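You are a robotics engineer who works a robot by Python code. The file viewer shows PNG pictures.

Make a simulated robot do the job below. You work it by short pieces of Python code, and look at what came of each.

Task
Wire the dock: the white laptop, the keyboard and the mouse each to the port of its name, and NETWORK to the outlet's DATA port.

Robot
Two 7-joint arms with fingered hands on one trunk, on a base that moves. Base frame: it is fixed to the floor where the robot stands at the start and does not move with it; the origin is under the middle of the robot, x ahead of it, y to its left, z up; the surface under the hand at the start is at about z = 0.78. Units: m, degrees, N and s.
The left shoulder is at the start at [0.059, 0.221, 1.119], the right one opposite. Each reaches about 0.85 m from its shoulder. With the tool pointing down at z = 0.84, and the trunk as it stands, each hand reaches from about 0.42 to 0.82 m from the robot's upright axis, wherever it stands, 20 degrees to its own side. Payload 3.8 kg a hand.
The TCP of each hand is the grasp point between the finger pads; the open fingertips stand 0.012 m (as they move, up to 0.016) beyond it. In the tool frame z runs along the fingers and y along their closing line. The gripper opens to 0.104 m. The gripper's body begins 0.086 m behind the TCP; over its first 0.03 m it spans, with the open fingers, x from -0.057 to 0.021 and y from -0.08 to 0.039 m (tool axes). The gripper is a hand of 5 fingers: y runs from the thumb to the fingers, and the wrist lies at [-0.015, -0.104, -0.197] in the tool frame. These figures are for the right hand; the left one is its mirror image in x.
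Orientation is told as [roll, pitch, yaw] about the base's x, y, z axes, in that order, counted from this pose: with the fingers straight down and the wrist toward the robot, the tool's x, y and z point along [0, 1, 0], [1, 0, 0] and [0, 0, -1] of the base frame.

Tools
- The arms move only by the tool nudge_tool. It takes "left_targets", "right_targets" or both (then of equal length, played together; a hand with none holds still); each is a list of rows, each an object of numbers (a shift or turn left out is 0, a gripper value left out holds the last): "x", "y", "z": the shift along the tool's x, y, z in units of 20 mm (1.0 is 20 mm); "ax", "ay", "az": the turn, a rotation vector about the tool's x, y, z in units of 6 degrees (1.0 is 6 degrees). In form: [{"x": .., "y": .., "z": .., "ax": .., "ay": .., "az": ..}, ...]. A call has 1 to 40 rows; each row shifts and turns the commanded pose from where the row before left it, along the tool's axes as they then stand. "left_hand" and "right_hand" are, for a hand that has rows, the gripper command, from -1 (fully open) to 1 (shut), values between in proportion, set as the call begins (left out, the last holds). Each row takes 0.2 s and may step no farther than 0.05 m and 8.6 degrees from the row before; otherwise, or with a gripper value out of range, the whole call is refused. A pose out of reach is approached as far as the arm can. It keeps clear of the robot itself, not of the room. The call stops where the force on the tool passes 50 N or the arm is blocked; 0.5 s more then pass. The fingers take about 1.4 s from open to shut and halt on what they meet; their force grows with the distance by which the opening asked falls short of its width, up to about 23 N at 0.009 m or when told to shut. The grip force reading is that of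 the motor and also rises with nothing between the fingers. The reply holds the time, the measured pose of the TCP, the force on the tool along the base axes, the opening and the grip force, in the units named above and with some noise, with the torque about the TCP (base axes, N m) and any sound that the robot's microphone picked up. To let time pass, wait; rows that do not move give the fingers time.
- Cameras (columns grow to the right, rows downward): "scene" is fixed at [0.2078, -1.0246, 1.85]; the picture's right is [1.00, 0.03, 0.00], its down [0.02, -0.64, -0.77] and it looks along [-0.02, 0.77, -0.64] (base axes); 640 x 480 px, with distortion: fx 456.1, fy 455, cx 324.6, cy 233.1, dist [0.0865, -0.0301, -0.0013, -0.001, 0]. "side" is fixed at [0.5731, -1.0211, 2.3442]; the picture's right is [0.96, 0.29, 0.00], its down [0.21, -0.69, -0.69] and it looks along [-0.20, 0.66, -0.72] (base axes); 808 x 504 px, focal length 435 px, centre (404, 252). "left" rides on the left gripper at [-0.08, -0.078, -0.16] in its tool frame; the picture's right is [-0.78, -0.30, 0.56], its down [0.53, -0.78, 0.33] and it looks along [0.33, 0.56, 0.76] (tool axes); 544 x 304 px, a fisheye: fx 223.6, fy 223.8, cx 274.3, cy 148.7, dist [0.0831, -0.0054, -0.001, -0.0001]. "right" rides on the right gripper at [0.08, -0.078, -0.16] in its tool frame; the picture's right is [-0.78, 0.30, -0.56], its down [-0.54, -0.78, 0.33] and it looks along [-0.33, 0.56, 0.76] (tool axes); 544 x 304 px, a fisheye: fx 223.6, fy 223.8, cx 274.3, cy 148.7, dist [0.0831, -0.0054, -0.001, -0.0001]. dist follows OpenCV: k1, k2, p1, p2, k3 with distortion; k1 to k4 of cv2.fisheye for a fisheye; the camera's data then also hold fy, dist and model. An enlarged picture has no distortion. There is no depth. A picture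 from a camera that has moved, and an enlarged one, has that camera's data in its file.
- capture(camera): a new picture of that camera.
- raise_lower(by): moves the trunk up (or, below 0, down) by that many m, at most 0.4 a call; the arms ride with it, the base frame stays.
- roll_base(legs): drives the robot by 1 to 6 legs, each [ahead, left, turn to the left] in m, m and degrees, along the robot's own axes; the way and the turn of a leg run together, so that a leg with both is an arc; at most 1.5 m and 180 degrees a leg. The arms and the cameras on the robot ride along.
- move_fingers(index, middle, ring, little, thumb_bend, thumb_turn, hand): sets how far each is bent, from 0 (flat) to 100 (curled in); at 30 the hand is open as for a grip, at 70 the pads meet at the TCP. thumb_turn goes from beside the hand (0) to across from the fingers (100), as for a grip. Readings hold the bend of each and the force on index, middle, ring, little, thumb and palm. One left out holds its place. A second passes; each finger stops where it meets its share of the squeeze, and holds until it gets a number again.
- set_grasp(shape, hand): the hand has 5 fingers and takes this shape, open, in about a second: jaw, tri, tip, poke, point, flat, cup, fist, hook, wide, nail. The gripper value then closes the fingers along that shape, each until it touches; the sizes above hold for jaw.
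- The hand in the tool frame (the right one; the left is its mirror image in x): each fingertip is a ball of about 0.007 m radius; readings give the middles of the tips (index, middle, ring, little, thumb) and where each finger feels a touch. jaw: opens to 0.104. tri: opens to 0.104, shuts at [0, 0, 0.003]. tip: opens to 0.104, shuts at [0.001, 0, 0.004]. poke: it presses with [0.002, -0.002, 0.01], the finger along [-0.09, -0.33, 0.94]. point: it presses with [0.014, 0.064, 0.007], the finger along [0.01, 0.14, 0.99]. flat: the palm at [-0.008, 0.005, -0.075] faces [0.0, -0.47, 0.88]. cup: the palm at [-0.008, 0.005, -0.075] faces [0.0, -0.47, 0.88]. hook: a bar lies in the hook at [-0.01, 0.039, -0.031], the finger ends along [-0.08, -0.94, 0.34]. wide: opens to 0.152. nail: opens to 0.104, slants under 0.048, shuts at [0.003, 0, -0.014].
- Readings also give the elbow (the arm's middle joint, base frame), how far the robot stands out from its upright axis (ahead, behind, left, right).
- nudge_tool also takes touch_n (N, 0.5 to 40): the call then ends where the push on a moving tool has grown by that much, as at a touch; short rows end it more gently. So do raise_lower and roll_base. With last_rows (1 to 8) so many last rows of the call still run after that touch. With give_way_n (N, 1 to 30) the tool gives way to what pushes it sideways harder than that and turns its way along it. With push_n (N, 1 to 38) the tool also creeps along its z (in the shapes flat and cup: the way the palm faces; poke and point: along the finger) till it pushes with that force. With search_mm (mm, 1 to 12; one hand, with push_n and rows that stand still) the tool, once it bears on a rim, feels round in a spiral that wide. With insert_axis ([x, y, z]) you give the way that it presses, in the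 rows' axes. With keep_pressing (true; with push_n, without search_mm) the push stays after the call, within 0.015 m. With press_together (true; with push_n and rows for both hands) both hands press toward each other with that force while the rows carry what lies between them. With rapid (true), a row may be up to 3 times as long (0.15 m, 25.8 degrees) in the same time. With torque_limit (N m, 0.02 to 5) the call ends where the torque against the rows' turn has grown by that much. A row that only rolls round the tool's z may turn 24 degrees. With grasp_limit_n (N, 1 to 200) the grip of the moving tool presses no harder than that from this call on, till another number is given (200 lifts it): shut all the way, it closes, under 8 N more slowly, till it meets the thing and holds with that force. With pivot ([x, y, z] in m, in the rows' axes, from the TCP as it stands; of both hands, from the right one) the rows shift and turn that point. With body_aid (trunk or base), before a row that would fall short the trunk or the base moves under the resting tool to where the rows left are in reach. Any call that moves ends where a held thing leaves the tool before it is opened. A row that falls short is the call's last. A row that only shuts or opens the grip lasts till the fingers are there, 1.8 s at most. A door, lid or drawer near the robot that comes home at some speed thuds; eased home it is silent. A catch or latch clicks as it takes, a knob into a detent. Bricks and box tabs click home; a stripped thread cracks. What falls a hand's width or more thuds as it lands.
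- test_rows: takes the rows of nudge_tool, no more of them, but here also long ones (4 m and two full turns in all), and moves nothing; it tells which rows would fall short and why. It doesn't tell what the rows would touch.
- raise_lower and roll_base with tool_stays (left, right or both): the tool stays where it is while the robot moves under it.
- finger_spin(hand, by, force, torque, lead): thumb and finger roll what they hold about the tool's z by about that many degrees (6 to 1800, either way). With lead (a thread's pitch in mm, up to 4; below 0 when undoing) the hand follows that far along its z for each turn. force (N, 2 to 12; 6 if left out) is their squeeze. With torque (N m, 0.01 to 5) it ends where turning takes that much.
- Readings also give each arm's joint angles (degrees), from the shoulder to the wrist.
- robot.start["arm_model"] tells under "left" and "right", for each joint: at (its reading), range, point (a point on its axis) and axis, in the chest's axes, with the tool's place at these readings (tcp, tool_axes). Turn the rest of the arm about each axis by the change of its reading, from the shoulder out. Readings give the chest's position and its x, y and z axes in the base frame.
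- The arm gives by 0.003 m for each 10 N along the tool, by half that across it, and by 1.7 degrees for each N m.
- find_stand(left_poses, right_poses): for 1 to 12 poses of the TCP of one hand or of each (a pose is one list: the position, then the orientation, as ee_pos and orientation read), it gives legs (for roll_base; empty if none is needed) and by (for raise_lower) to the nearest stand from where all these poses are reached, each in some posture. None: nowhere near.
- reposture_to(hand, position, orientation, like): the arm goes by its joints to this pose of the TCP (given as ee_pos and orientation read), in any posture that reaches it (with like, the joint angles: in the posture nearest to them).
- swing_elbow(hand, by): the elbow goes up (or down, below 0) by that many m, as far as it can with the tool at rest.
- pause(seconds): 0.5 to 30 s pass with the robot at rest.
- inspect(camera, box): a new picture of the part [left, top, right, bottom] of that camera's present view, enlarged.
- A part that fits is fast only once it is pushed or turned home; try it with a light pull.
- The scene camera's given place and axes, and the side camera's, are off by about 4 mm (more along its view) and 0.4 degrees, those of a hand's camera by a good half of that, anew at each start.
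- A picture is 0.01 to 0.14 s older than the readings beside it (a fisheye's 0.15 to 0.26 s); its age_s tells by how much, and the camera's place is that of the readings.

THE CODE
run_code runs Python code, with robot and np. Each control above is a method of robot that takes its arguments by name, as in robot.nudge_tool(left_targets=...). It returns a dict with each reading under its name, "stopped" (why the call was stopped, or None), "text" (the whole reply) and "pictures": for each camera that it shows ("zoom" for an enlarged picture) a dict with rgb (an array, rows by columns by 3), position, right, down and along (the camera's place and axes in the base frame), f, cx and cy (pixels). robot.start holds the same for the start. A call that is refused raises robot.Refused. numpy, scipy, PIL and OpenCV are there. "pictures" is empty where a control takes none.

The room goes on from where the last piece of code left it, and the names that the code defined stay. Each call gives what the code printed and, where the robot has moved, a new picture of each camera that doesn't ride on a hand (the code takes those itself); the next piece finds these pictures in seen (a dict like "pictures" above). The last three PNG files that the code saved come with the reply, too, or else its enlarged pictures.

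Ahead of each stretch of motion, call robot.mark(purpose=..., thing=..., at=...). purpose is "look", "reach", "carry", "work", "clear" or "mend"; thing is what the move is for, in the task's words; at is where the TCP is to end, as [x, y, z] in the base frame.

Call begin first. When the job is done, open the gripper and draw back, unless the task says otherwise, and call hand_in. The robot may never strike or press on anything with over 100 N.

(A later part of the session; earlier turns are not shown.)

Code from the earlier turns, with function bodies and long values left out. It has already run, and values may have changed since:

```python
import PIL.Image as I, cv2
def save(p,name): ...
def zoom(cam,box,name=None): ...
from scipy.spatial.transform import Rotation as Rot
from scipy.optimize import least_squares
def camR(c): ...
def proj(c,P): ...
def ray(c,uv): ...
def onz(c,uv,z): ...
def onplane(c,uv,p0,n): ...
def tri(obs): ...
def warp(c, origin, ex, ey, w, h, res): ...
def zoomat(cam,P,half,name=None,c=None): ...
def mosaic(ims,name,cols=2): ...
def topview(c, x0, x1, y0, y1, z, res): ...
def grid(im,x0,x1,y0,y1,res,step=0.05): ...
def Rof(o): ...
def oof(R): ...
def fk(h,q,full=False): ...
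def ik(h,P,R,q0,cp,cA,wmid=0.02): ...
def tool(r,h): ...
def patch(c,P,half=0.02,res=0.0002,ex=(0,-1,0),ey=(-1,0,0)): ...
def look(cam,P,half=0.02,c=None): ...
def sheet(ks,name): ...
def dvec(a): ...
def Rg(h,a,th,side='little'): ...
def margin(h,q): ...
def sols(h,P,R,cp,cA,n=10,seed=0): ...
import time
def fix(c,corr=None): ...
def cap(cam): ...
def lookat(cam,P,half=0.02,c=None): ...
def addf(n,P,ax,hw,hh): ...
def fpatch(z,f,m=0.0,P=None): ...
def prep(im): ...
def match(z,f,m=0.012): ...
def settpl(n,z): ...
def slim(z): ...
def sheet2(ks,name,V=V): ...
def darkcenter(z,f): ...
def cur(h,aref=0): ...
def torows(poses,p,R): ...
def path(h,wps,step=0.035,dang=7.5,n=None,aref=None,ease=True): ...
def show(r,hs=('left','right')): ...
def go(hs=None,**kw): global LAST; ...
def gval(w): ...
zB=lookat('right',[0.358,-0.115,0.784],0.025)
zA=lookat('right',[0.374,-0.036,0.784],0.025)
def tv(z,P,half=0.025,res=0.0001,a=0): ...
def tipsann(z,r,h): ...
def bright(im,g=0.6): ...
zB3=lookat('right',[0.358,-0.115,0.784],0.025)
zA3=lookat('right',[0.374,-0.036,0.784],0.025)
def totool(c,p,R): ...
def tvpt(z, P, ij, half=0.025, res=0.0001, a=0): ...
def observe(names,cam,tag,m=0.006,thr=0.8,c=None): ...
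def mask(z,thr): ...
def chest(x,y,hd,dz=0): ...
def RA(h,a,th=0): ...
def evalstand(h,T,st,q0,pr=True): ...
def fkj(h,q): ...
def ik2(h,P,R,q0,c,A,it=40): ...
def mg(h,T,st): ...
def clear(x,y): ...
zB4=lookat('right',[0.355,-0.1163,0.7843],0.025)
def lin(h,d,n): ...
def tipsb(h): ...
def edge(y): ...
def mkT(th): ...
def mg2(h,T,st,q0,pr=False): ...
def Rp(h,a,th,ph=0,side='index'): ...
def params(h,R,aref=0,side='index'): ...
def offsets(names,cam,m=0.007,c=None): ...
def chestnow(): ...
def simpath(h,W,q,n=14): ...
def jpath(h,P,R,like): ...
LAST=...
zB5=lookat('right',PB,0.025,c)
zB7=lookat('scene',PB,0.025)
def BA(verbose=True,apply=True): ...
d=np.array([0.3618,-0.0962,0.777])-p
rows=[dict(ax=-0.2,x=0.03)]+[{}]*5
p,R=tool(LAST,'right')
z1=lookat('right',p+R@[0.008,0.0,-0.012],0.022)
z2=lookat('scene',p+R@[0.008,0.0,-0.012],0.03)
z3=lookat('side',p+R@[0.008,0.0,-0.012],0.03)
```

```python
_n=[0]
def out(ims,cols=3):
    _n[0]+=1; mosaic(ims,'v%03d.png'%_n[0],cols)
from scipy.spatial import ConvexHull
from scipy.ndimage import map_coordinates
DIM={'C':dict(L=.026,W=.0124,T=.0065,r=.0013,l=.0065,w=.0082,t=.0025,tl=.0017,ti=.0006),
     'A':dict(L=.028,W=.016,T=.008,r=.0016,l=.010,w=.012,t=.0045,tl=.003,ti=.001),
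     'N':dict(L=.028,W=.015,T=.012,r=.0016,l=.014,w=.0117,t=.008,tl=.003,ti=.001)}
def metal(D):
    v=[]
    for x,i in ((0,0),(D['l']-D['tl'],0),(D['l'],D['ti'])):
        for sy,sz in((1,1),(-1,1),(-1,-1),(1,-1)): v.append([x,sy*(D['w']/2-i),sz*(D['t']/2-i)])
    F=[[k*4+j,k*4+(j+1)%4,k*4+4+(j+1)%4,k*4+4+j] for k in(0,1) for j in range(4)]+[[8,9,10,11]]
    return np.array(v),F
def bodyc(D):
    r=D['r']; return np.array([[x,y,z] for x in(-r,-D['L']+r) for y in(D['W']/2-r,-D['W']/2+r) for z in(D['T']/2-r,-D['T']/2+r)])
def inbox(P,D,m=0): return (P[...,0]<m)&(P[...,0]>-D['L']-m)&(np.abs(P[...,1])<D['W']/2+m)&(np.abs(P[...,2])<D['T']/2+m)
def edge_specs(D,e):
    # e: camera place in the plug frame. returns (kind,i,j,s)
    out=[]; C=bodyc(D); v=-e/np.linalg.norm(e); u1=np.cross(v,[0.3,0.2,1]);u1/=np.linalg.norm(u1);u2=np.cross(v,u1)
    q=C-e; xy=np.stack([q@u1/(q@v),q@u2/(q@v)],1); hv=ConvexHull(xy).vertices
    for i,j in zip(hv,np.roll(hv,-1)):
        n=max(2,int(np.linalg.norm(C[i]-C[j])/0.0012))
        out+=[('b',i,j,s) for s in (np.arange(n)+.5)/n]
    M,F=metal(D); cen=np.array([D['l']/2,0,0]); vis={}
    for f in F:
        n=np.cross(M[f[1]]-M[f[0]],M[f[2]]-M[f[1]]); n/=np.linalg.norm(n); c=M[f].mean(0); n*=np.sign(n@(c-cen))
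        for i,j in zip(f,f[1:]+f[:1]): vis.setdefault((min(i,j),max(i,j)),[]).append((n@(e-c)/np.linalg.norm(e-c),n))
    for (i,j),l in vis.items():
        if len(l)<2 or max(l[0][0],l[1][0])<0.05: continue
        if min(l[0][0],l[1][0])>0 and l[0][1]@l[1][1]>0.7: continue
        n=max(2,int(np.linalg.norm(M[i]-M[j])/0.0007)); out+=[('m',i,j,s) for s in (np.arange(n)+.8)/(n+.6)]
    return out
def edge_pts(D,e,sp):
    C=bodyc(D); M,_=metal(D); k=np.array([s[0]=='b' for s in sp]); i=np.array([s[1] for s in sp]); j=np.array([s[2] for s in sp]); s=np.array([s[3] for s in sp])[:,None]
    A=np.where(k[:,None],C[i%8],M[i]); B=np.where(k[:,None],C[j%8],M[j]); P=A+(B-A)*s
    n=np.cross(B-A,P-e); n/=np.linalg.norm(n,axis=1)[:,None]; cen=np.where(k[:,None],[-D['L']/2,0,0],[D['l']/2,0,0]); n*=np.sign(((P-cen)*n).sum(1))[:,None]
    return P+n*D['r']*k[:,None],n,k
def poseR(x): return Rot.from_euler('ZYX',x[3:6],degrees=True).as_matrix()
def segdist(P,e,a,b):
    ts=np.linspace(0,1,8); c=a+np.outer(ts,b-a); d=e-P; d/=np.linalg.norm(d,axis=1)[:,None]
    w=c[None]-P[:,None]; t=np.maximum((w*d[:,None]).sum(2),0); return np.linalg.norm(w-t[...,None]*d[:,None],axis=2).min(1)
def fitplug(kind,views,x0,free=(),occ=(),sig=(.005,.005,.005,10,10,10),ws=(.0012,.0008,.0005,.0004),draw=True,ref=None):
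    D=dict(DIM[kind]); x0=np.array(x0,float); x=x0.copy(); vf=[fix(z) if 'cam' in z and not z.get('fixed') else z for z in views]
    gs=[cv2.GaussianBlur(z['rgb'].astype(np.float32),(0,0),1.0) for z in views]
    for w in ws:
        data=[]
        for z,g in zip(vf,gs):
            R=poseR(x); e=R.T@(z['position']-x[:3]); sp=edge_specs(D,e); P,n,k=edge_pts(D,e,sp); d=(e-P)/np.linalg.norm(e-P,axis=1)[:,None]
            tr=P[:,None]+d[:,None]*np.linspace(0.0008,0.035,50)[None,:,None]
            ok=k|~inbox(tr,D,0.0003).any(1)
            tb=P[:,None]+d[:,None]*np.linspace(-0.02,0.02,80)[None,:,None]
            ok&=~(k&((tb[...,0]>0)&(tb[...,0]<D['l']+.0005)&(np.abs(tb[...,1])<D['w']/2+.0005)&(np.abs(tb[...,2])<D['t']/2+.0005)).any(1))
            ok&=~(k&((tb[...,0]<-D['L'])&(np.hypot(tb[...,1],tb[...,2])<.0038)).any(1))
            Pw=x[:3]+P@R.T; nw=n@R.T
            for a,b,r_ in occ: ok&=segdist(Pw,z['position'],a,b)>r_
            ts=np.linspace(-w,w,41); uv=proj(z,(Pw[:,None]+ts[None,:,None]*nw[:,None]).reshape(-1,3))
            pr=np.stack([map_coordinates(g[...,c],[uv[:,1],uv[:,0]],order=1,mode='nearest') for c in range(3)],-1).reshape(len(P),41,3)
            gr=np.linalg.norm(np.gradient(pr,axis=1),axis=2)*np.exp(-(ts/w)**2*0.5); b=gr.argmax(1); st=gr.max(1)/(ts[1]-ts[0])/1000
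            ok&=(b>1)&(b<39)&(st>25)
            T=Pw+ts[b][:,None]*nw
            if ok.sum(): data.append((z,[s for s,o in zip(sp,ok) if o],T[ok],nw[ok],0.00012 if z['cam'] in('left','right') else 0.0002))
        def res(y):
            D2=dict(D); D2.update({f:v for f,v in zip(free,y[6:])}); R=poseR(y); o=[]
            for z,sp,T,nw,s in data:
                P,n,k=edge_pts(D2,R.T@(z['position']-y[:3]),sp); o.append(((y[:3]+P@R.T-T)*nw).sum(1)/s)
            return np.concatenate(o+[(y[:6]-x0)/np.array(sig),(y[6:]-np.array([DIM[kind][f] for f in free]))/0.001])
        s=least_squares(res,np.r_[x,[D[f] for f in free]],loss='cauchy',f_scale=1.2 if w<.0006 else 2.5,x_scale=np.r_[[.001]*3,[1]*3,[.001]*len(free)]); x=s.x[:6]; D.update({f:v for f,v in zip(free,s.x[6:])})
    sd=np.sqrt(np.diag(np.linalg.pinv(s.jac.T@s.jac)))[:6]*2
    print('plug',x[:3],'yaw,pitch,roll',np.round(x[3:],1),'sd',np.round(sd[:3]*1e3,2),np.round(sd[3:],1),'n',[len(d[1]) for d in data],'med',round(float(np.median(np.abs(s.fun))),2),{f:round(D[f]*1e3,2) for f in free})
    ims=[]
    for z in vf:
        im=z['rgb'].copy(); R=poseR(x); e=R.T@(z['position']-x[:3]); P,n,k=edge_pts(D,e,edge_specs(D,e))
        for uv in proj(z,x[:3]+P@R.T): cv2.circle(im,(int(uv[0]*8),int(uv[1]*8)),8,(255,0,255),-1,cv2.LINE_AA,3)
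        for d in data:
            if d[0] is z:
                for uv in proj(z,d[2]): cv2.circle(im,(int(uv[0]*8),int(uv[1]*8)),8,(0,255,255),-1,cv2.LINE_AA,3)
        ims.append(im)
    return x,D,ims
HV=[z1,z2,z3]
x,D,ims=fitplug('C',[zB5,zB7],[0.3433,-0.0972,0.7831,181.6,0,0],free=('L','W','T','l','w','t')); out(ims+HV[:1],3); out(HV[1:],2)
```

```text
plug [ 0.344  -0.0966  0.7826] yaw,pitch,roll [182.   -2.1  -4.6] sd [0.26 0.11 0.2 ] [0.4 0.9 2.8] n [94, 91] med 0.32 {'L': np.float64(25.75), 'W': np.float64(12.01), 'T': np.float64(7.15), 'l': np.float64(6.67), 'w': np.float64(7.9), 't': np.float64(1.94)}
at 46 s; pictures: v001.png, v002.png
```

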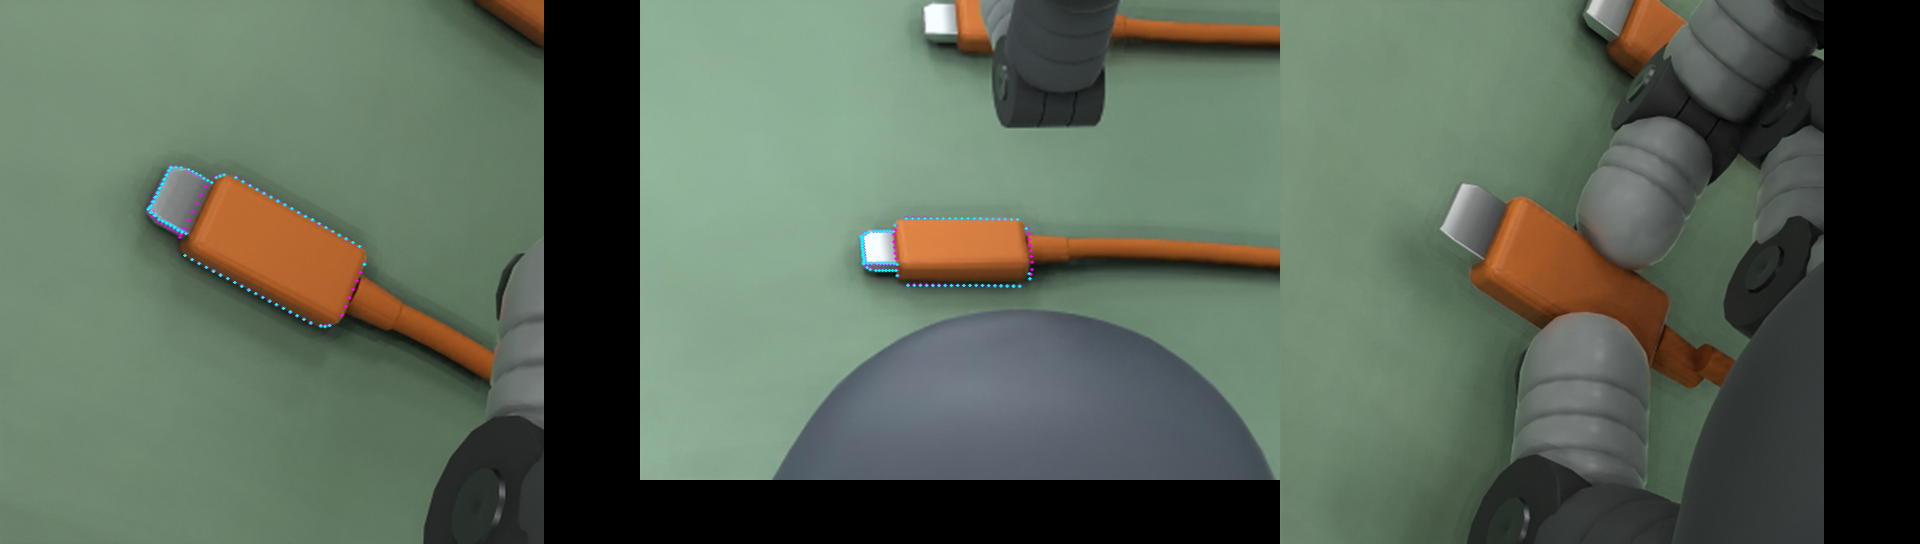

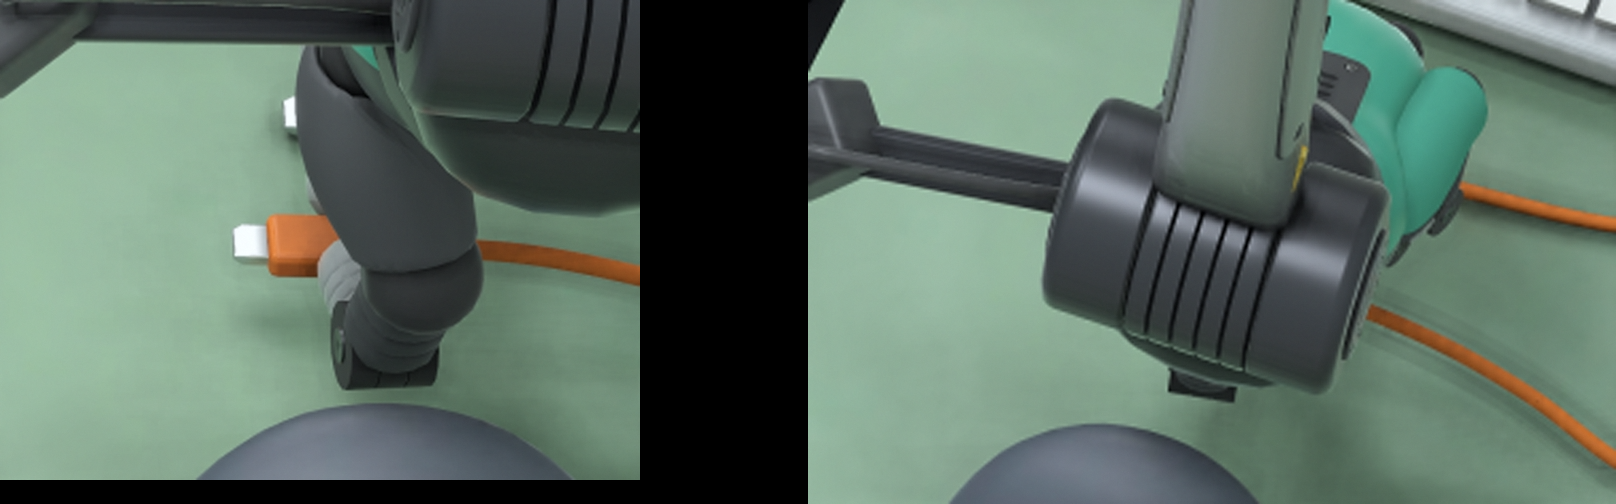

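```python
def feat(rgb,col):
    g=rgb.astype(np.float32); R_,G_,B_=g[...,0],g[...,1],g[...,2]; s=(R_+G_+B_)+30
    if col=='orange': return 900*(R_-G_)/s
    if col=='blue': return 900*(B_-G_)/s
    if col=='black': return -0.5*(R_+G_+B_)/3*2
    return (R_+G_+B_)/3-2.5*np.abs(G_-(R_+B_)/2)
def fitplug(kind,col,views,x0,free=(),occ=(),sig=(.005,.005,.005,10,10,10),ws=(.0012,.0008,.0005,.0004),front=None):
    D=dict(DIM[kind]); x0=np.array(x0,float); x=x0.copy(); vf=[z if z.get('fixed') else fix(z) for z in views]
    gs=[(cv2.GaussianBlur(feat(z['rgb'],col),(0,0),1.0),cv2.GaussianBlur(feat(z['rgb'],'white'),(0,0),1.0)) for z in views]
    for w in ws:
        data=[]
        for z,(gb,gm) in zip(vf,gs):
            R=poseR(x); e=R.T@(z['position']-x[:3]); sp=edge_specs(D,e); M,_=metal(D)
            sp=[s for s in sp if s[0]=='b' or (M[s[1],2]>0 and M[s[2],2]>0)]
            P,n,k=edge_pts(D,e,sp); d=(e-P)/np.linalg.norm(e-P,axis=1)[:,None]
            tr=P[:,None]+d[:,None]*np.linspace(0.0008,0.035,50)[None,:,None]
            ok=k|~inbox(tr,D,0.0004).any(1)
            tb=P[:,None]+d[:,None]*np.linspace(-0.02,0.02,80)[None,:,None]
            ok&=~(k&((tb[...,0]>0)&(tb[...,0]<D['l']+.0005)&(np.abs(tb[...,1])<D['w']/2+.0005)&(np.abs(tb[...,2])<D['t']/2+.0005)).any(1))
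            ok&=~(k&((tb[...,0]<-D['L'])&(np.hypot(tb[...,1],tb[...,2])<.0038)).any(1))
            Pw=x[:3]+P@R.T; nw=n@R.T
            for a,b,r_ in occ: ok&=segdist(Pw,z['position'],a,b)>r_
            if front is not None and z['cam'] in('scene','side'): ok&=P[:,0]>-front
            ts=np.linspace(-w,w,41); uv=proj(z,(Pw[:,None]+ts[None,:,None]*nw[:,None]).reshape(-1,3))
            pr=np.where(k[:,None],*[map_coordinates(g,[uv[:,1],uv[:,0]],order=1,mode='nearest').reshape(len(P),41) for g in(gb,gm)])
            gr=-np.gradient(pr,axis=1); gr=np.where(k[:,None],gr,np.abs(gr))*np.exp(-(ts/w)**2*0.5); b=gr.argmax(1); st=gr.max(1)/(ts[1]-ts[0])/1000
            ok&=(b>1)&(b<39)&(st>25)
            T=Pw+ts[b][:,None]*nw
            if ok.sum(): data.append((z,[s for s,o in zip(sp,ok) if o],T[ok],nw[ok],0.00012 if z['cam'] in('left','right') else 0.0002))
        def res(y):
            D2=dict(D); D2.update({f:v for f,v in zip(free,y[6:])}); R=poseR(y); o=[]
            for z,sp,T,nw,s in data:
                P,n,k=edge_pts(D2,R.T@(z['position']-y[:3]),sp); o.append(((y[:3]+P@R.T-T)*nw).sum(1)/s)
            return np.concatenate(o+[(y[:6]-x0)/np.array(sig),(y[6:]-np.array([DIM[kind][f] for f in free]))/0.001])
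        fs=1.2 if w<.0006 else 2.5; npri=6+len(free)
        def rres(y):
            r_=res(y); a=r_[:-npri]; return np.r_[np.sign(a)*fs*np.sqrt(np.log1p((a/fs)**2))*0.5,r_[-npri:]]
        s=least_squares(rres,np.r_[x,[D[f] for f in free]],x_scale=np.r_[[.001]*3,[1]*3,[.001]*len(free)]); x=s.x[:6]; D.update({f:v for f,v in zip(free,s.x[6:])})
    sd=np.sqrt(np.diag(np.linalg.pinv(s.jac.T@s.jac)))[:6]
    print('plug',x[:3],'yaw,pitch,roll',np.round(x[3:],1),'sd',np.round(sd[:3]*1e3,2),np.round(sd[3:],1),'n',[len(d[1]) for d in data],'med',round(float(np.median(np.abs(res(s.x)))),2),{f:float(round(D[f]*1e3,2)) for f in free})
    ims=[]
    for z in vf:
        im=z['rgb'].copy(); R=poseR(x); e=R.T@(z['position']-x[:3]); P,n,k=edge_pts(D,e,edge_specs(D,e))
        uvs=proj(z,x[:3]+P@R.T); c=(uvs.min(0)+uvs.max(0))/2; hw=max((uvs.max(0)-uvs.min(0)).max()*0.62,20); sc=250/hw
        A=np.array([[sc,0,250-c[0]*sc],[0,sc,250-c[1]*sc]]); im=cv2.warpAffine(im,A,(500,500),flags=cv2.INTER_CUBIC)
        for uv in uvs*sc+A[:,2]: cv2.circle(im,(int(uv[0]*8),int(uv[1]*8)),9,(255,0,255),-1,cv2.LINE_AA,3)
        for d in data:
            if d[0] is z:
                for uv in proj(z,d[2])*sc+A[:,2]: cv2.circle(im,(int(uv[0]*8),int(uv[1]*8)),8,(0,255,255),-1,cv2.LINE_AA,3)
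        ims.append(im)
    return x,D,ims
x,D,ims=fitplug('C','orange',[zB,zB3,zB4],[0.3428,-0.1167,0.7831,179.5,0,0],free=('L','W','T','l','w','t','r','ti'),sig=(.005,.005,.005,10,.1,.1))
x,D,ims2=fitplug('C','orange',[zB5,zB7],[0.3433,-0.0972,0.7831,181.6,0,0],free=('L','W','T','l','w','t'),sig=(.005,.005,.005,10,.1,.1)); out(ims+ims2,3)
```

```text
plug [ 0.3425 -0.1163  0.7837] yaw,pitch,roll [179.1   0.   -0. ] sd [0.33 0.04 0.09] [0.2 0.1 0.1] n [63, 50, 25] med 0.19 {'L': 26.06, 'W': 12.41, 'T': 5.4, 'l': 6.23, 'w': 8.17, 't': 1.24, 'r': 2.14, 'ti': 0.64}
plug [ 0.3439 -0.0968  0.783 ] yaw,pitch,roll [181.8   0.    0. ] sd [0.23 0.08 0.16] [0.3 0.1 0.1] n [71, 67] med 0.12 {'L': 25.43, 'W': 12.2, 'T': 6.16, 'l': 6.78, 'w': 8.23, 't': 2.47}
at 46 s; pictures: v003.png
```

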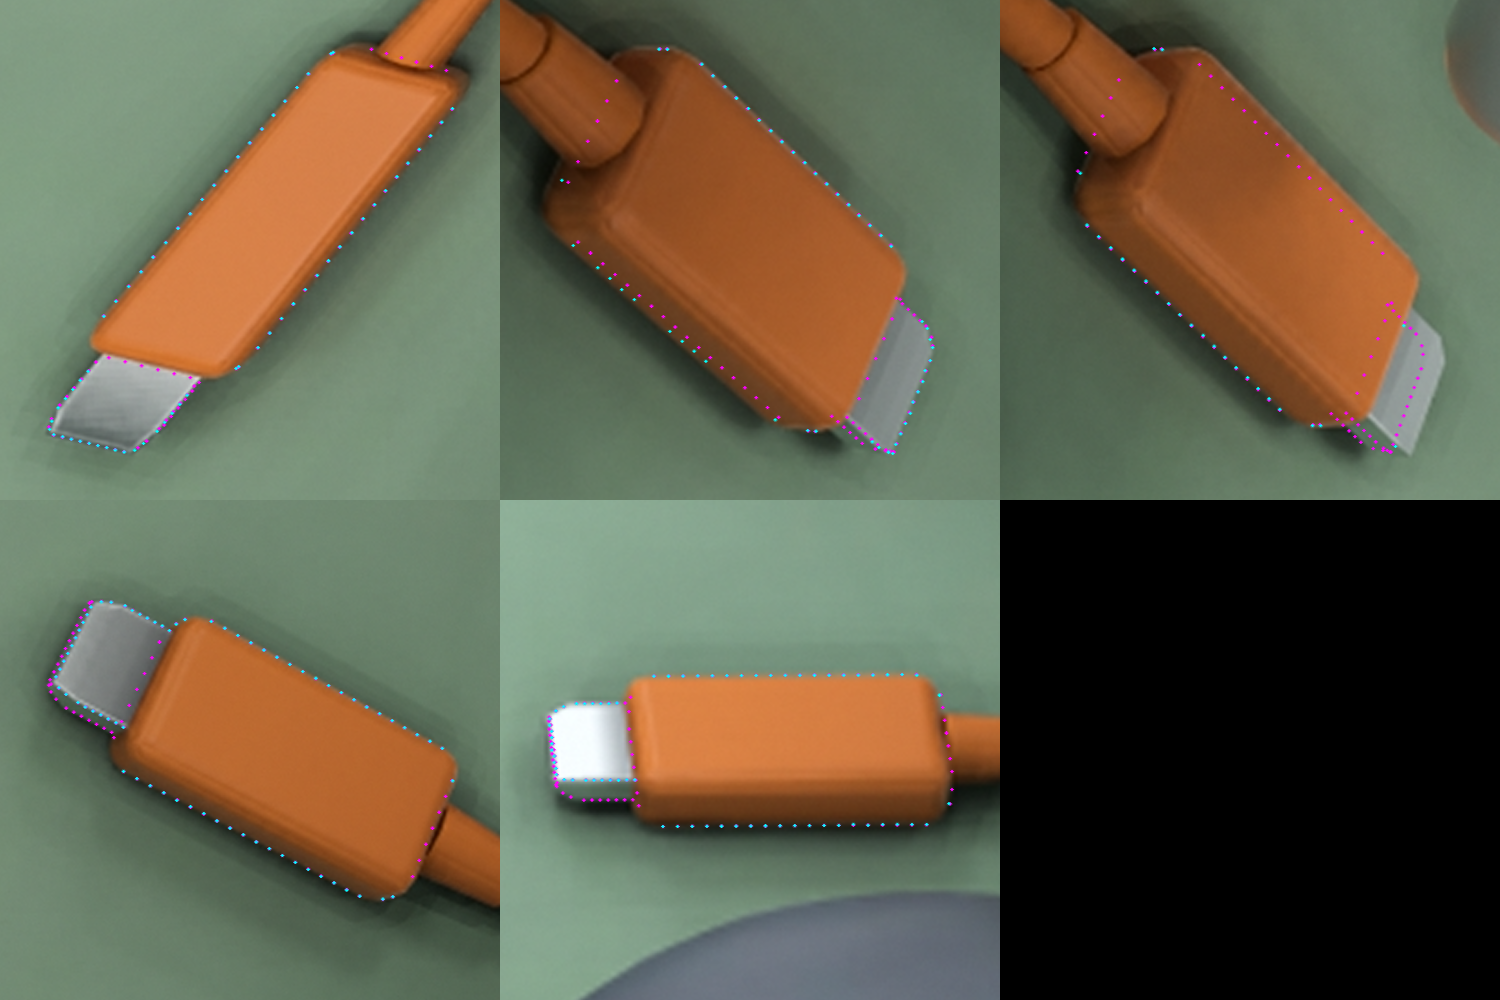

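```python
DIM['C'].update(L=.0257,W=.0123,T=.0063,l=.0067,w=.00825,t=.00245,r=.0014)
go(right_targets=[{}]*4,right_hand=1,grasp_limit_n=14)
def handocc(h='right'):
    p,R=tool(LAST,h); t=np.array(LAST[h+'_fingertips']); f=lambda v:p+R@np.array(v)
    return [(f(t[0]),f([0.004,0.03,-0.021]),0.0085),(f([0.004,0.03,-0.021]),f([0.004,0.046,-0.041]),0.0105),(f([0.004,0.046,-0.041]),f([0.01,0.035,-0.08]),0.011),
            (f(t[4]+[0,0.002,0]),f([0.003,-0.04,-0.027]),0.0092),(f([0.003,-0.04,-0.027]),f([0.003,-0.035,-0.055]),0.012),(f([0.003,-0.035,-0.055]),f([-0.005,-0.025,-0.09]),0.017)]
def plug_in_base(xt,h='right'):
    p,R=tool(LAST,h); return np.r_[p+R@xt[0],Rot.from_matrix(R@xt[1]).as_euler('ZYX',degrees=True)]
def plug_in_tool(x,h='right'):
    p,R=tool(LAST,h); xt=(R.T@(x[:3]-p),R.T@poseR(x)); print('in tool',xt[0]*1000,np.round(Rot.from_matrix(FLIP@xt[1]).as_euler('ZYX',degrees=True),1)); return xt
FLIP=np.diag([1.,-1,-1])
def held(kind,col,xt,cams=('right','scene','side'),sig=(.003,.003,.003,8,8,8),ws=(.002,.0012,.0008,.0005,.0004),show_=True):
    x0=plug_in_base(xt); c=x0[:3]-poseR(x0)[:,0]*0.006
    vs=[lookat(cm,c,0.02) for cm in cams]; vs=[v for v in vs if v is not None]
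    x,D,ims=fitplug(kind,col,vs,x0,occ=handocc(),sig=sig,ws=ws)
    if show_: out(ims,3)
    return x,plug_in_tool(x),vs
xt=(np.array([0.0175,-0.001,-0.0105]),FLIP.copy())
x,xt,vs=held('C','orange',xt,('right','scene'))
```

```text
t 46.5 stopped: None
right [ 0.3623 -0.0948  0.8   ] [-178.1    0.1   -1. ] F [-1.0, 0.8, -0.4] T [0.01, 0.01, 0.02] open 0.0053 grip 14.0 ff [11.2, 0.0, 0.0, 0.0, 11.0, 0.0]
   q [4.2, 114.5, -94.0, 116.4, 43.9, 38.6, -5.3] tips [0.0102, 0.0072, -0.0144] [0.0011, -0.013, -0.0155]
   left_mean force: [0.1, 0.2, 0.24]
   right_mean force: [-0.03, 0.13, 0.0]
   right_touch: [[0.009, 0.0028, -0.0092], -, -, -, [0.0048, -0.009, -0.0092]]
   right joints allow a turn about the tool's z of: [120.0, -210.0]
   robot x, y, heading: [0.0223, 0.1704, 43.2]
   chest position: [0.0143, 0.1616, 1.2317]
plug [ 0.3437 -0.0964  0.8087] yaw,pitch,roll [-177.6    3.7    1.1] sd [0.33 0.65 1.12] [3.2 5.6 6.3] n [10, 9] med 0.62 {}
in tool [18.6677 -0.815  -8.6452] [0.5 3.8 2.2]
at 47 s; pictures: scene, side, v004.png
```

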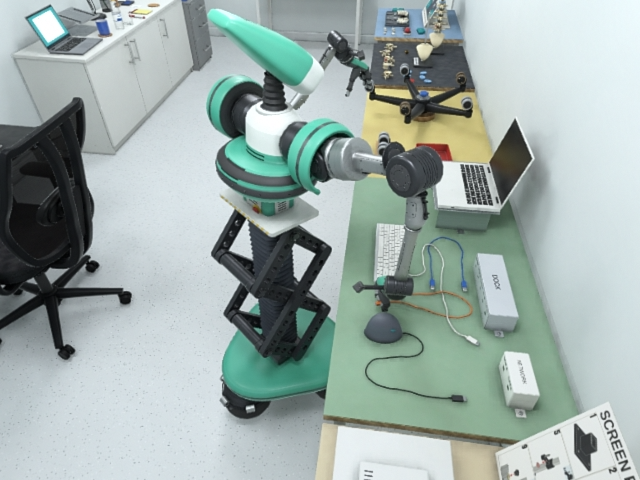

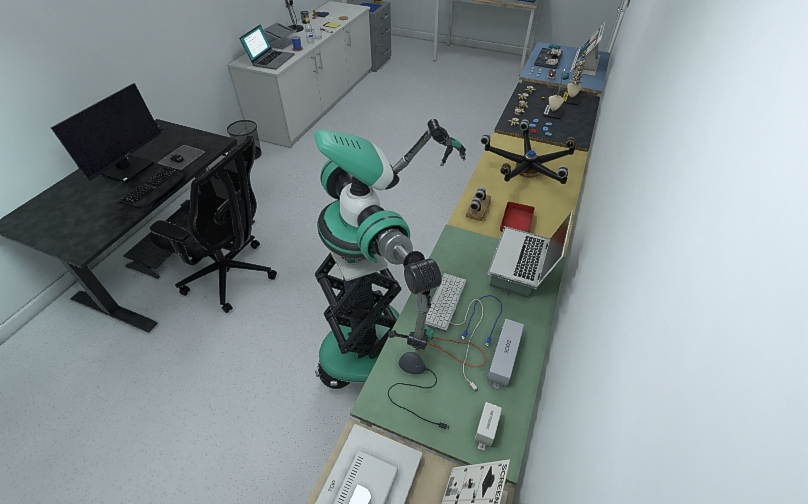

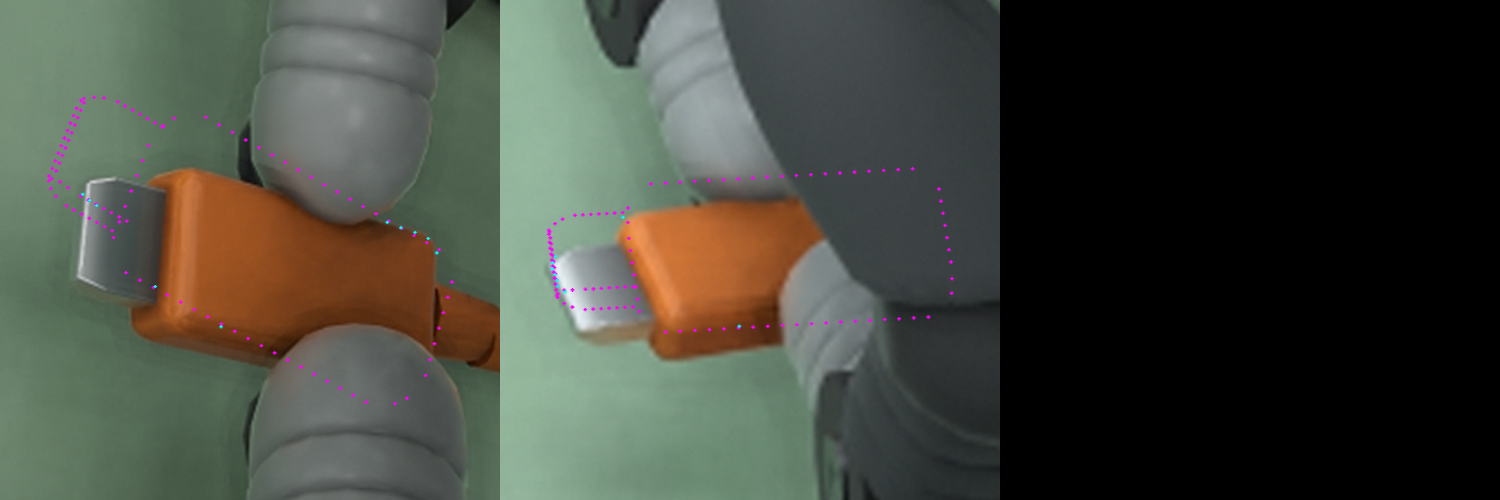

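```python
robot.mark(purpose='mend',thing='laptop cable plug skewed in the pinch',at=[0.362,-0.095,0.8])
x,xt2,vs=held('C','orange',(np.array([0.018,-0.008,-0.008]),FLIP@Rot.from_euler('ZYX',[22,5,0],degrees=True).as_matrix()),('right','scene'))
go(right_targets=[{}]*4,right_hand=1,grasp_limit_n=5)
p,R=tool(LAST,'right')
out([lookat('right',p+R@[0.01,0.0,-0.012],0.02),lookat('scene',p+R@[0.01,0.0,-0.012],0.02)],2)
```

```text
plug [ 0.3444 -0.1015  0.8091] yaw,pitch,roll [-162.    -0.7   -3.6] sd [0.24 0.34 0.7 ] [0.6 1.3 2.8] n [25, 12] med 0.34 {}
in tool [18.0856 -5.9123 -9.1822] [16.1 -0.9 -2.6]
t 47.8 stopped: None
right [ 0.3623 -0.0948  0.8   ] [-178.1    0.1   -1. ] F [-0.1, 0.2, -0.5] T [0.0, -0.01, 0.01] open 0.0061 grip 5.4 ff [5.2, 0.0, 0.0, 0.0, 6.0, 0.1]
   q [4.2, 114.5, -93.9, 116.4, 43.9, 38.6, -5.3] tips [0.0042, 0.0094, -0.0136] [0.0042, -0.0138, -0.0137]
   left_mean force: [-0.1, -0.03, 0.01]
   right_mean force: [0.08, 0.08, -0.4]
   right_touch: [[0.0008, 0.0041, -0.0084], -, -, -, [0.0022, -0.0095, -0.0078]]
   right joints allow a turn about the tool's z of: [120.0, -210.0]
   robot x, y, heading: [0.0223, 0.1704, 43.2]
   chest position: [0.0143, 0.1616, 1.2317]
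at 48 s; pictures: scene, side, v005.png, v006.png
```

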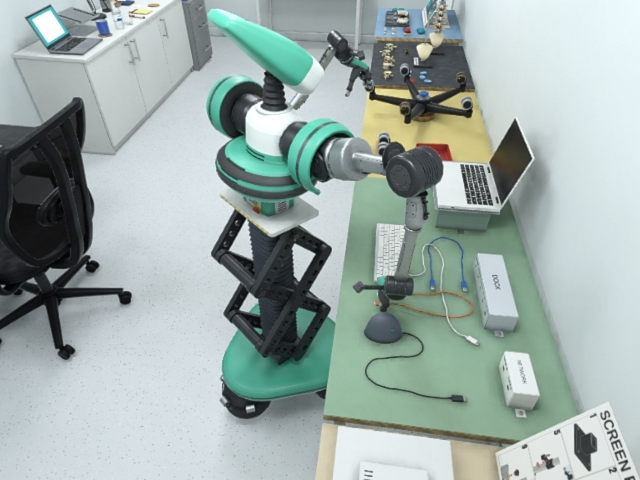

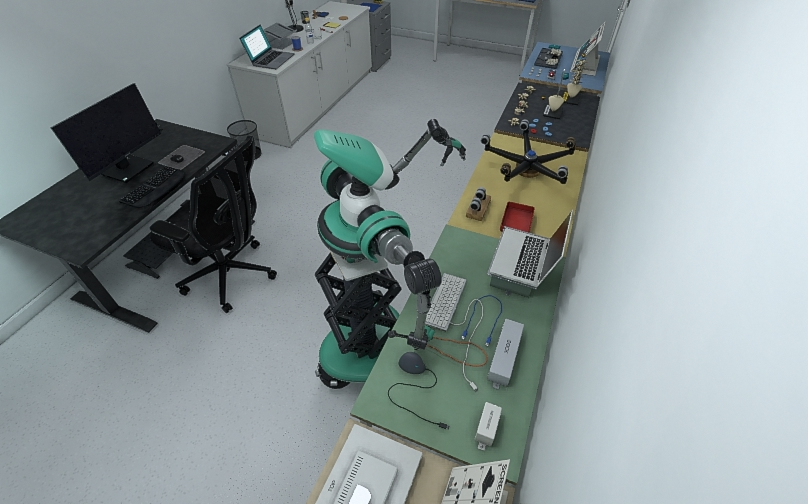

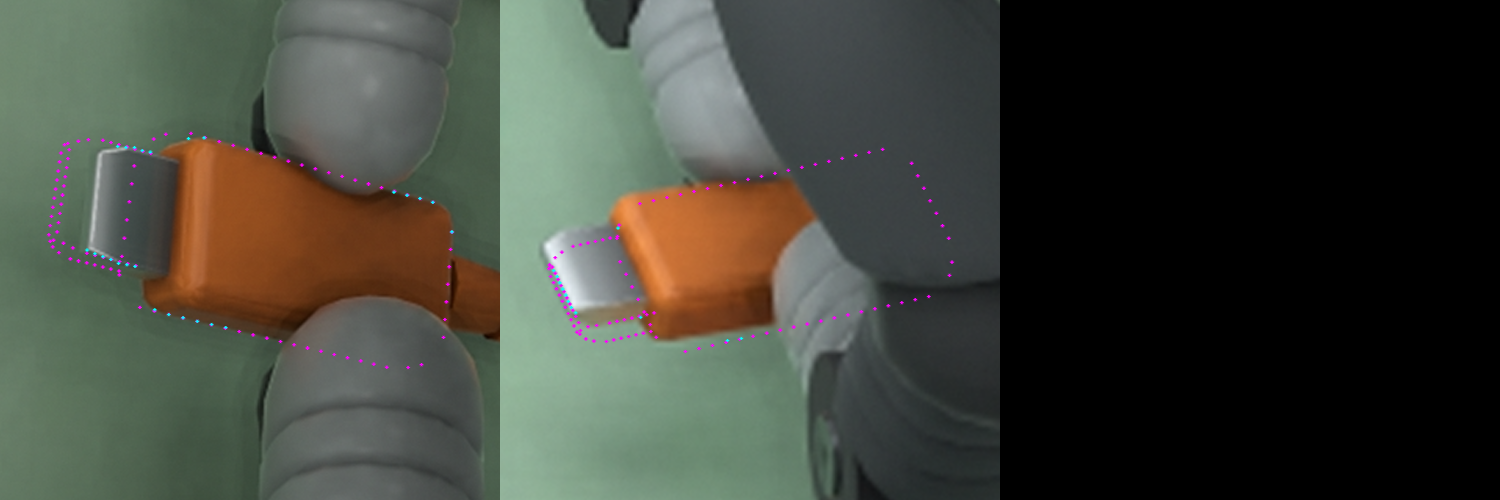

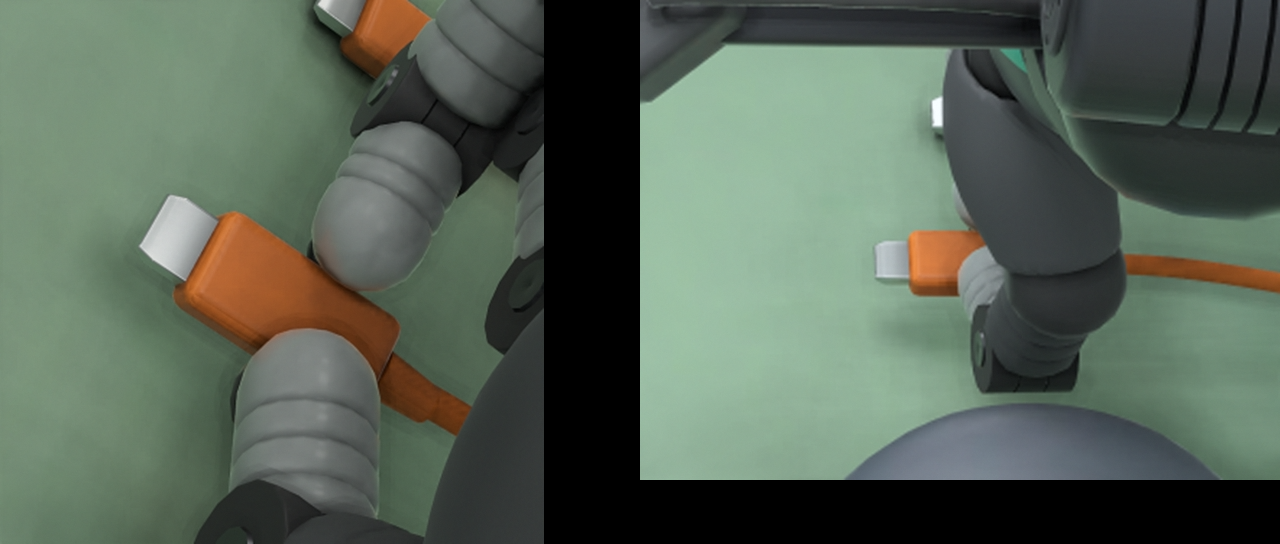

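```python
import io,contextlib
from scipy.optimize import minimize
def colmask(rgb,col):
    g=rgb.astype(np.float32); R_,G_,B_=g[...,0],g[...,1],g[...,2]; s=R_+G_+B_+30
    green=((G_-(R_+B_)/2)/s>0.025)&(G_>R_)&(G_>B_)
    if col=='orange': m=(R_-G_)/s>0.12
    elif col=='blue': m=(B_-G_)/s>0.1
    elif col=='black': m=(s<230)&~green
    else: m=(s>480)&~green
    return m,green
def hullimg(z,P,shape,sc):
    uv=proj(z,P)*sc; im=np.zeros(shape,np.uint8); h=cv2.convexHull(np.round(uv*16).astype(np.int32)); cv2.fillConvexPoly(im,h,255,cv2.LINE_AA,4); return im.astype(np.float32)/255
SPH=np.array([[x,y,z] for x in(-1,0,1) for y in(-1,0,1) for z in(-1,0,1) if (x,y,z)!=(0,0,0)],float); SPH/=np.linalg.norm(SPH,axis=1)[:,None]
def coarse(kind,col,views,x0,sig):
    D=DIM[kind]; Bp=(bodyc(D)[:,None]+SPH[None]*D['r']).reshape(-1,3); Mp=metal(D)[0]; dat=[]; x0=np.array(x0,float); sig=np.array(sig,float)
    for z in views:
        zf=fix(z); ppm=zf['f']/np.linalg.norm(x0[:3]-zf['position'])/1000/np.dot((x0[:3]-zf['position'])/np.linalg.norm(x0[:3]-zf['position']),zf['along']); sc=min(1,4/ppm)
        m,g=colmask(z['rgb'],col); c=x0[:3]-poseR(x0)[:,0]*0.008
        rs=lambda a:cv2.resize(a.astype(np.float32),None,fx=sc,fy=sc,interpolation=cv2.INTER_AREA)
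        dat.append((zf,sc,rs(m),rs(g),(ppm*sc)**2))
    def cost(u):
        x=x0+u*sig; R=poseR(x); c=0
        for zf,sc,m,g,ar in dat:
            b=hullimg(zf,x[:3]+Bp@R.T,m.shape,sc); k=hullimg(zf,x[:3]+Mp@R.T,m.shape,sc)
            c+=(-(b*(1-k)*m).sum()+(np.maximum(b,k)*g).sum()*1.0+(0.5*(k*m).sum() if col!='white' else -(k*m).sum()*0.3))/ar
        return c+1.0*u@u
    best=min((minimize(cost,u0,method='Powell',options=dict(xtol=0.02,ftol=1e-4,maxfev=700)) for u0 in [np.zeros(6)]+list(np.random.RandomState(0).randn(2,6)*0.6)),key=lambda s:s.fun)
    return x0+best.x*sig
def held(kind,col,xt,cams=('right','scene','side'),sig=(.003,.003,.003,8,8,8),ws=(.001,.0007,.0005,.0004),co=True,vs=None,front=None):
    x0=plug_in_base(xt); c=x0[:3]-poseR(x0)[:,0]*0.006
    if vs is None: vs=[v for v in (lookat(cm,c,0.02) for cm in cams) if v is not None]
    if co: x0=coarse(kind,col,vs,x0,sig)
    x,D,ims=fitplug(kind,col,vs,x0,occ=handocc(),sig=sig,ws=ws,front=front); out(ims,3)
    return x,plug_in_tool(x),vs
def XT(p,e): return (np.array(p,float),FLIP@Rot.from_euler('ZYX',e,degrees=True).as_matrix())
t0=time.time(); x,xt,vs=held('C','orange',XT([0.019,-0.002,-0.007],[0,3,0]),('right','scene')); print(time.time()-t0)
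```

```text
plug [ 0.3458 -0.0953  0.8051] yaw,pitch,roll [-183.     3.7   -9.2] sd [0.17 0.25 0.42] [0.7 1.2 1.9] n [44, 16] med 0.18 {}
in tool [16.5193  0.1299 -5.0495] [-4.8  3.9 -8.2]
13.67642331123352
at 48 s; pictures: v007.png
```

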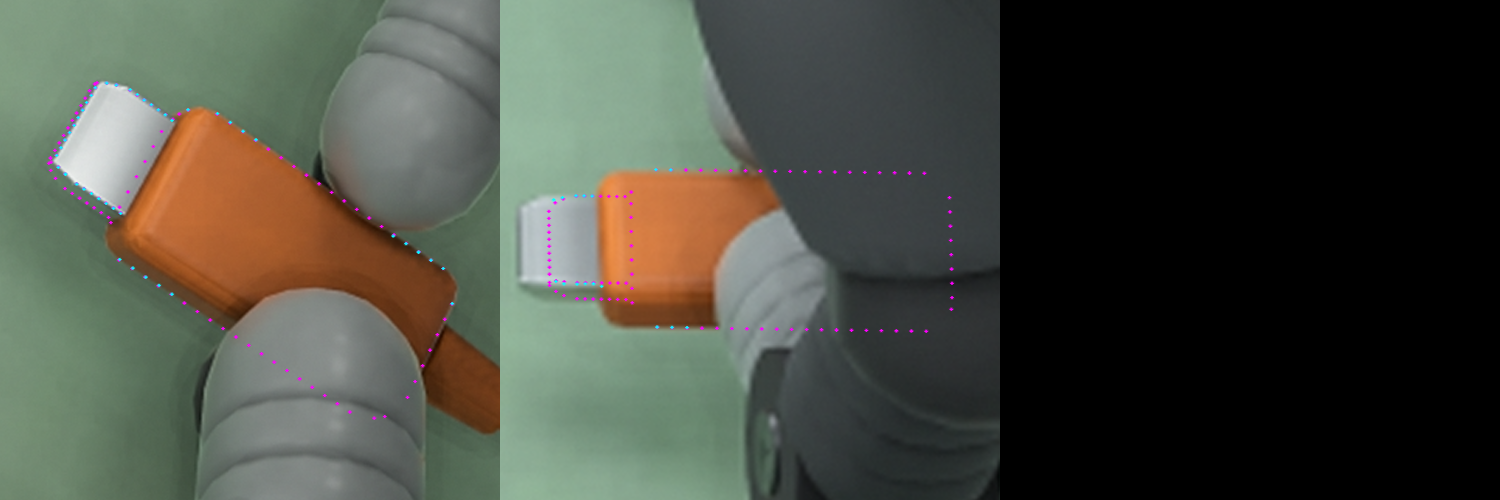

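```python
x,xt,vs=held('C','orange',XT([0.0192,-0.0026,-0.0105],[-4,3,-5]),vs=vs,co=False)
```

```text
plug [ 0.3433 -0.099   0.8117] yaw,pitch,roll [179.1  -0.7  -3.9] sd [0.24 0.36 0.63] [0.7 1.2 1.8] n [46, 11] med 0.31 {}
in tool [ 19.1142  -3.3579 -11.7101] [-2.8 -0.6 -2.9]
at 48 s; pictures: v008.png
```

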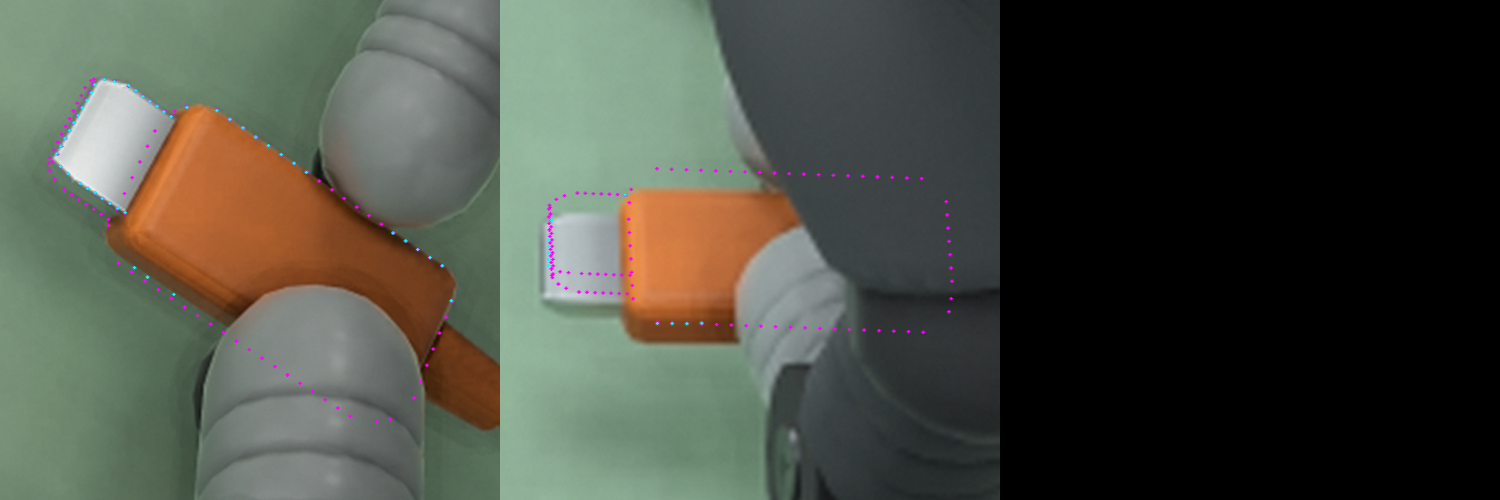

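```python
LAST=robot.pause(seconds=0.6); show(LAST,['right'])
x,xt,vs=held('C','orange',XT([0.0205,-0.002,-0.007],[-3,3,-3]),('right','scene'))
```

```text
t 48.4 stopped: None
right [ 0.3623 -0.0948  0.8   ] [-178.1    0.1   -1. ] F [0.6, 0.5, -0.2] T [0.0, 0.0, 0.0] open 0.0061 grip 4.8 ff [4.7, 0.1, 0.1, 0.1, 5.1, 0.0]
   q [4.2, 114.5, -93.9, 116.4, 43.9, 38.6, -5.3] tips [0.0042, 0.0094, -0.0136] [0.0042, -0.0138, -0.0137]
   left_mean force: [-0.04, -0.23, -0.19]
   right_mean force: [0.08, 0.2, 0.1]
   right_touch: [[0.0007, 0.0042, -0.0082], -, -, -, [0.0008, -0.0085, -0.0084]]
   robot x, y, heading: [0.0223, 0.1704, 43.2]
   chest position: [0.0143, 0.1616, 1.2317]
plug [ 0.3465 -0.0947  0.8031] yaw,pitch,roll [178.    5.2  -9.1] sd [0.16 0.24 0.4 ] [0.7 1.3 1.9] n [44, 17] med 0.25 {}
in tool [15.823   0.7278 -3.1014] [-3.8  5.4 -8.1]
at 48 s; pictures: scene, side, v009.png
```

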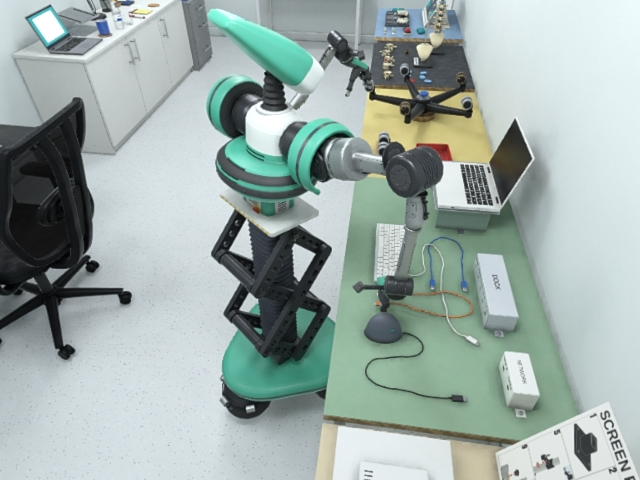

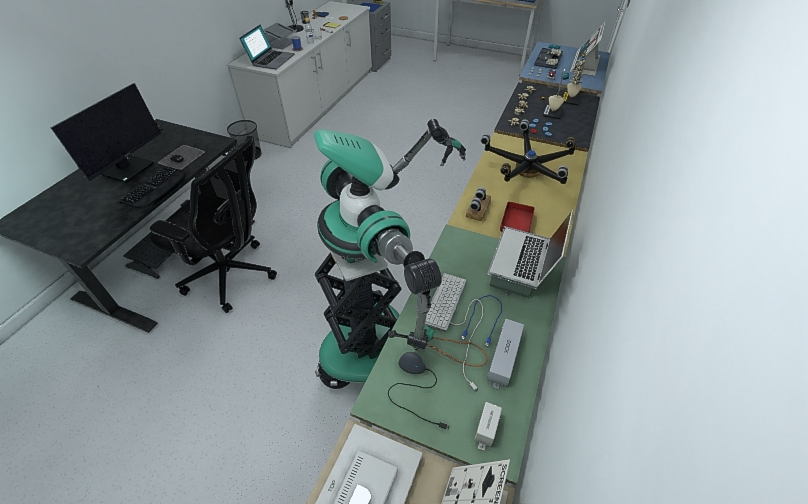

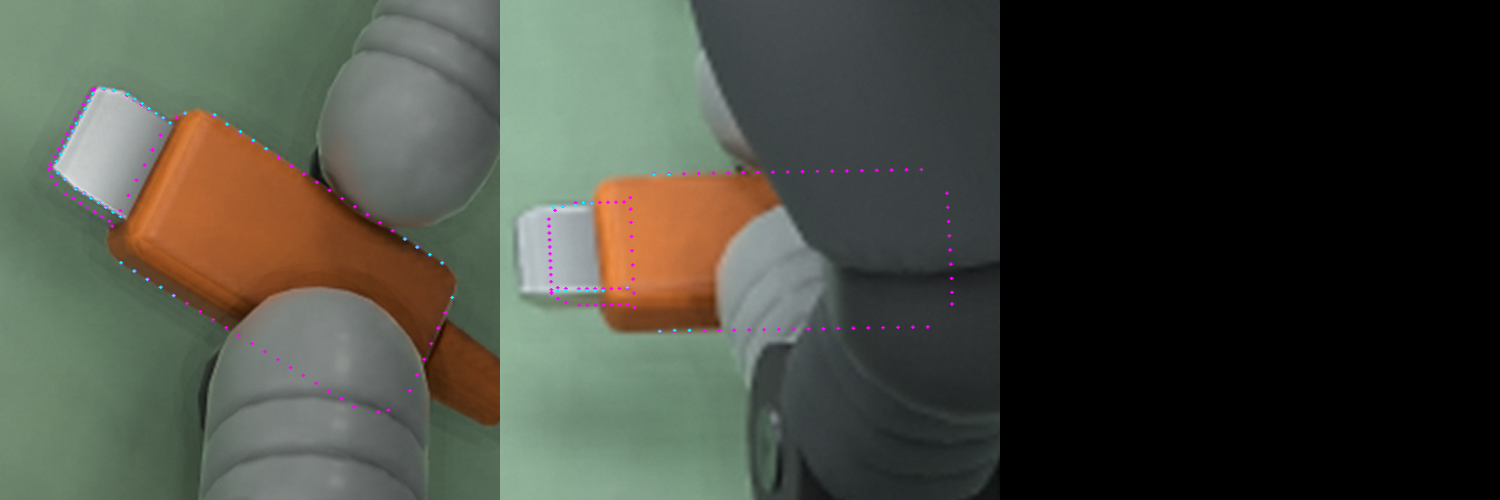

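```python
o5=offsets(['kb','kb2','kb3','kb4','pLP','lapk','pPH','DOCK'],'right')
PA=[0.373,-0.037,0.7843]
zA5=lookat('right',PA,0.022); zA6=lookat('scene',PA,0.022)
PH=[0.343,-0.096,0.809]
out([tv(zA5,PA,0.025),tv(zA6,PA,0.025),tv(zA,PA,0.025),tv(vs[0],PH,0.0125,0.00005),tv(vs[1],PH,0.0125,0.00005),tv(zA3,PA,0.025)],3)
save(cap('right'),'c5.png')
```

```text
kb2 0.82 [ 1.11 -0.14  0.82]
kb3 0.95 [ 1.47 -0.24  0.82]
pLP 1.0 [ 0.74 -0.47  0.64]
at 48 s; pictures: v010.png, c5.png
```

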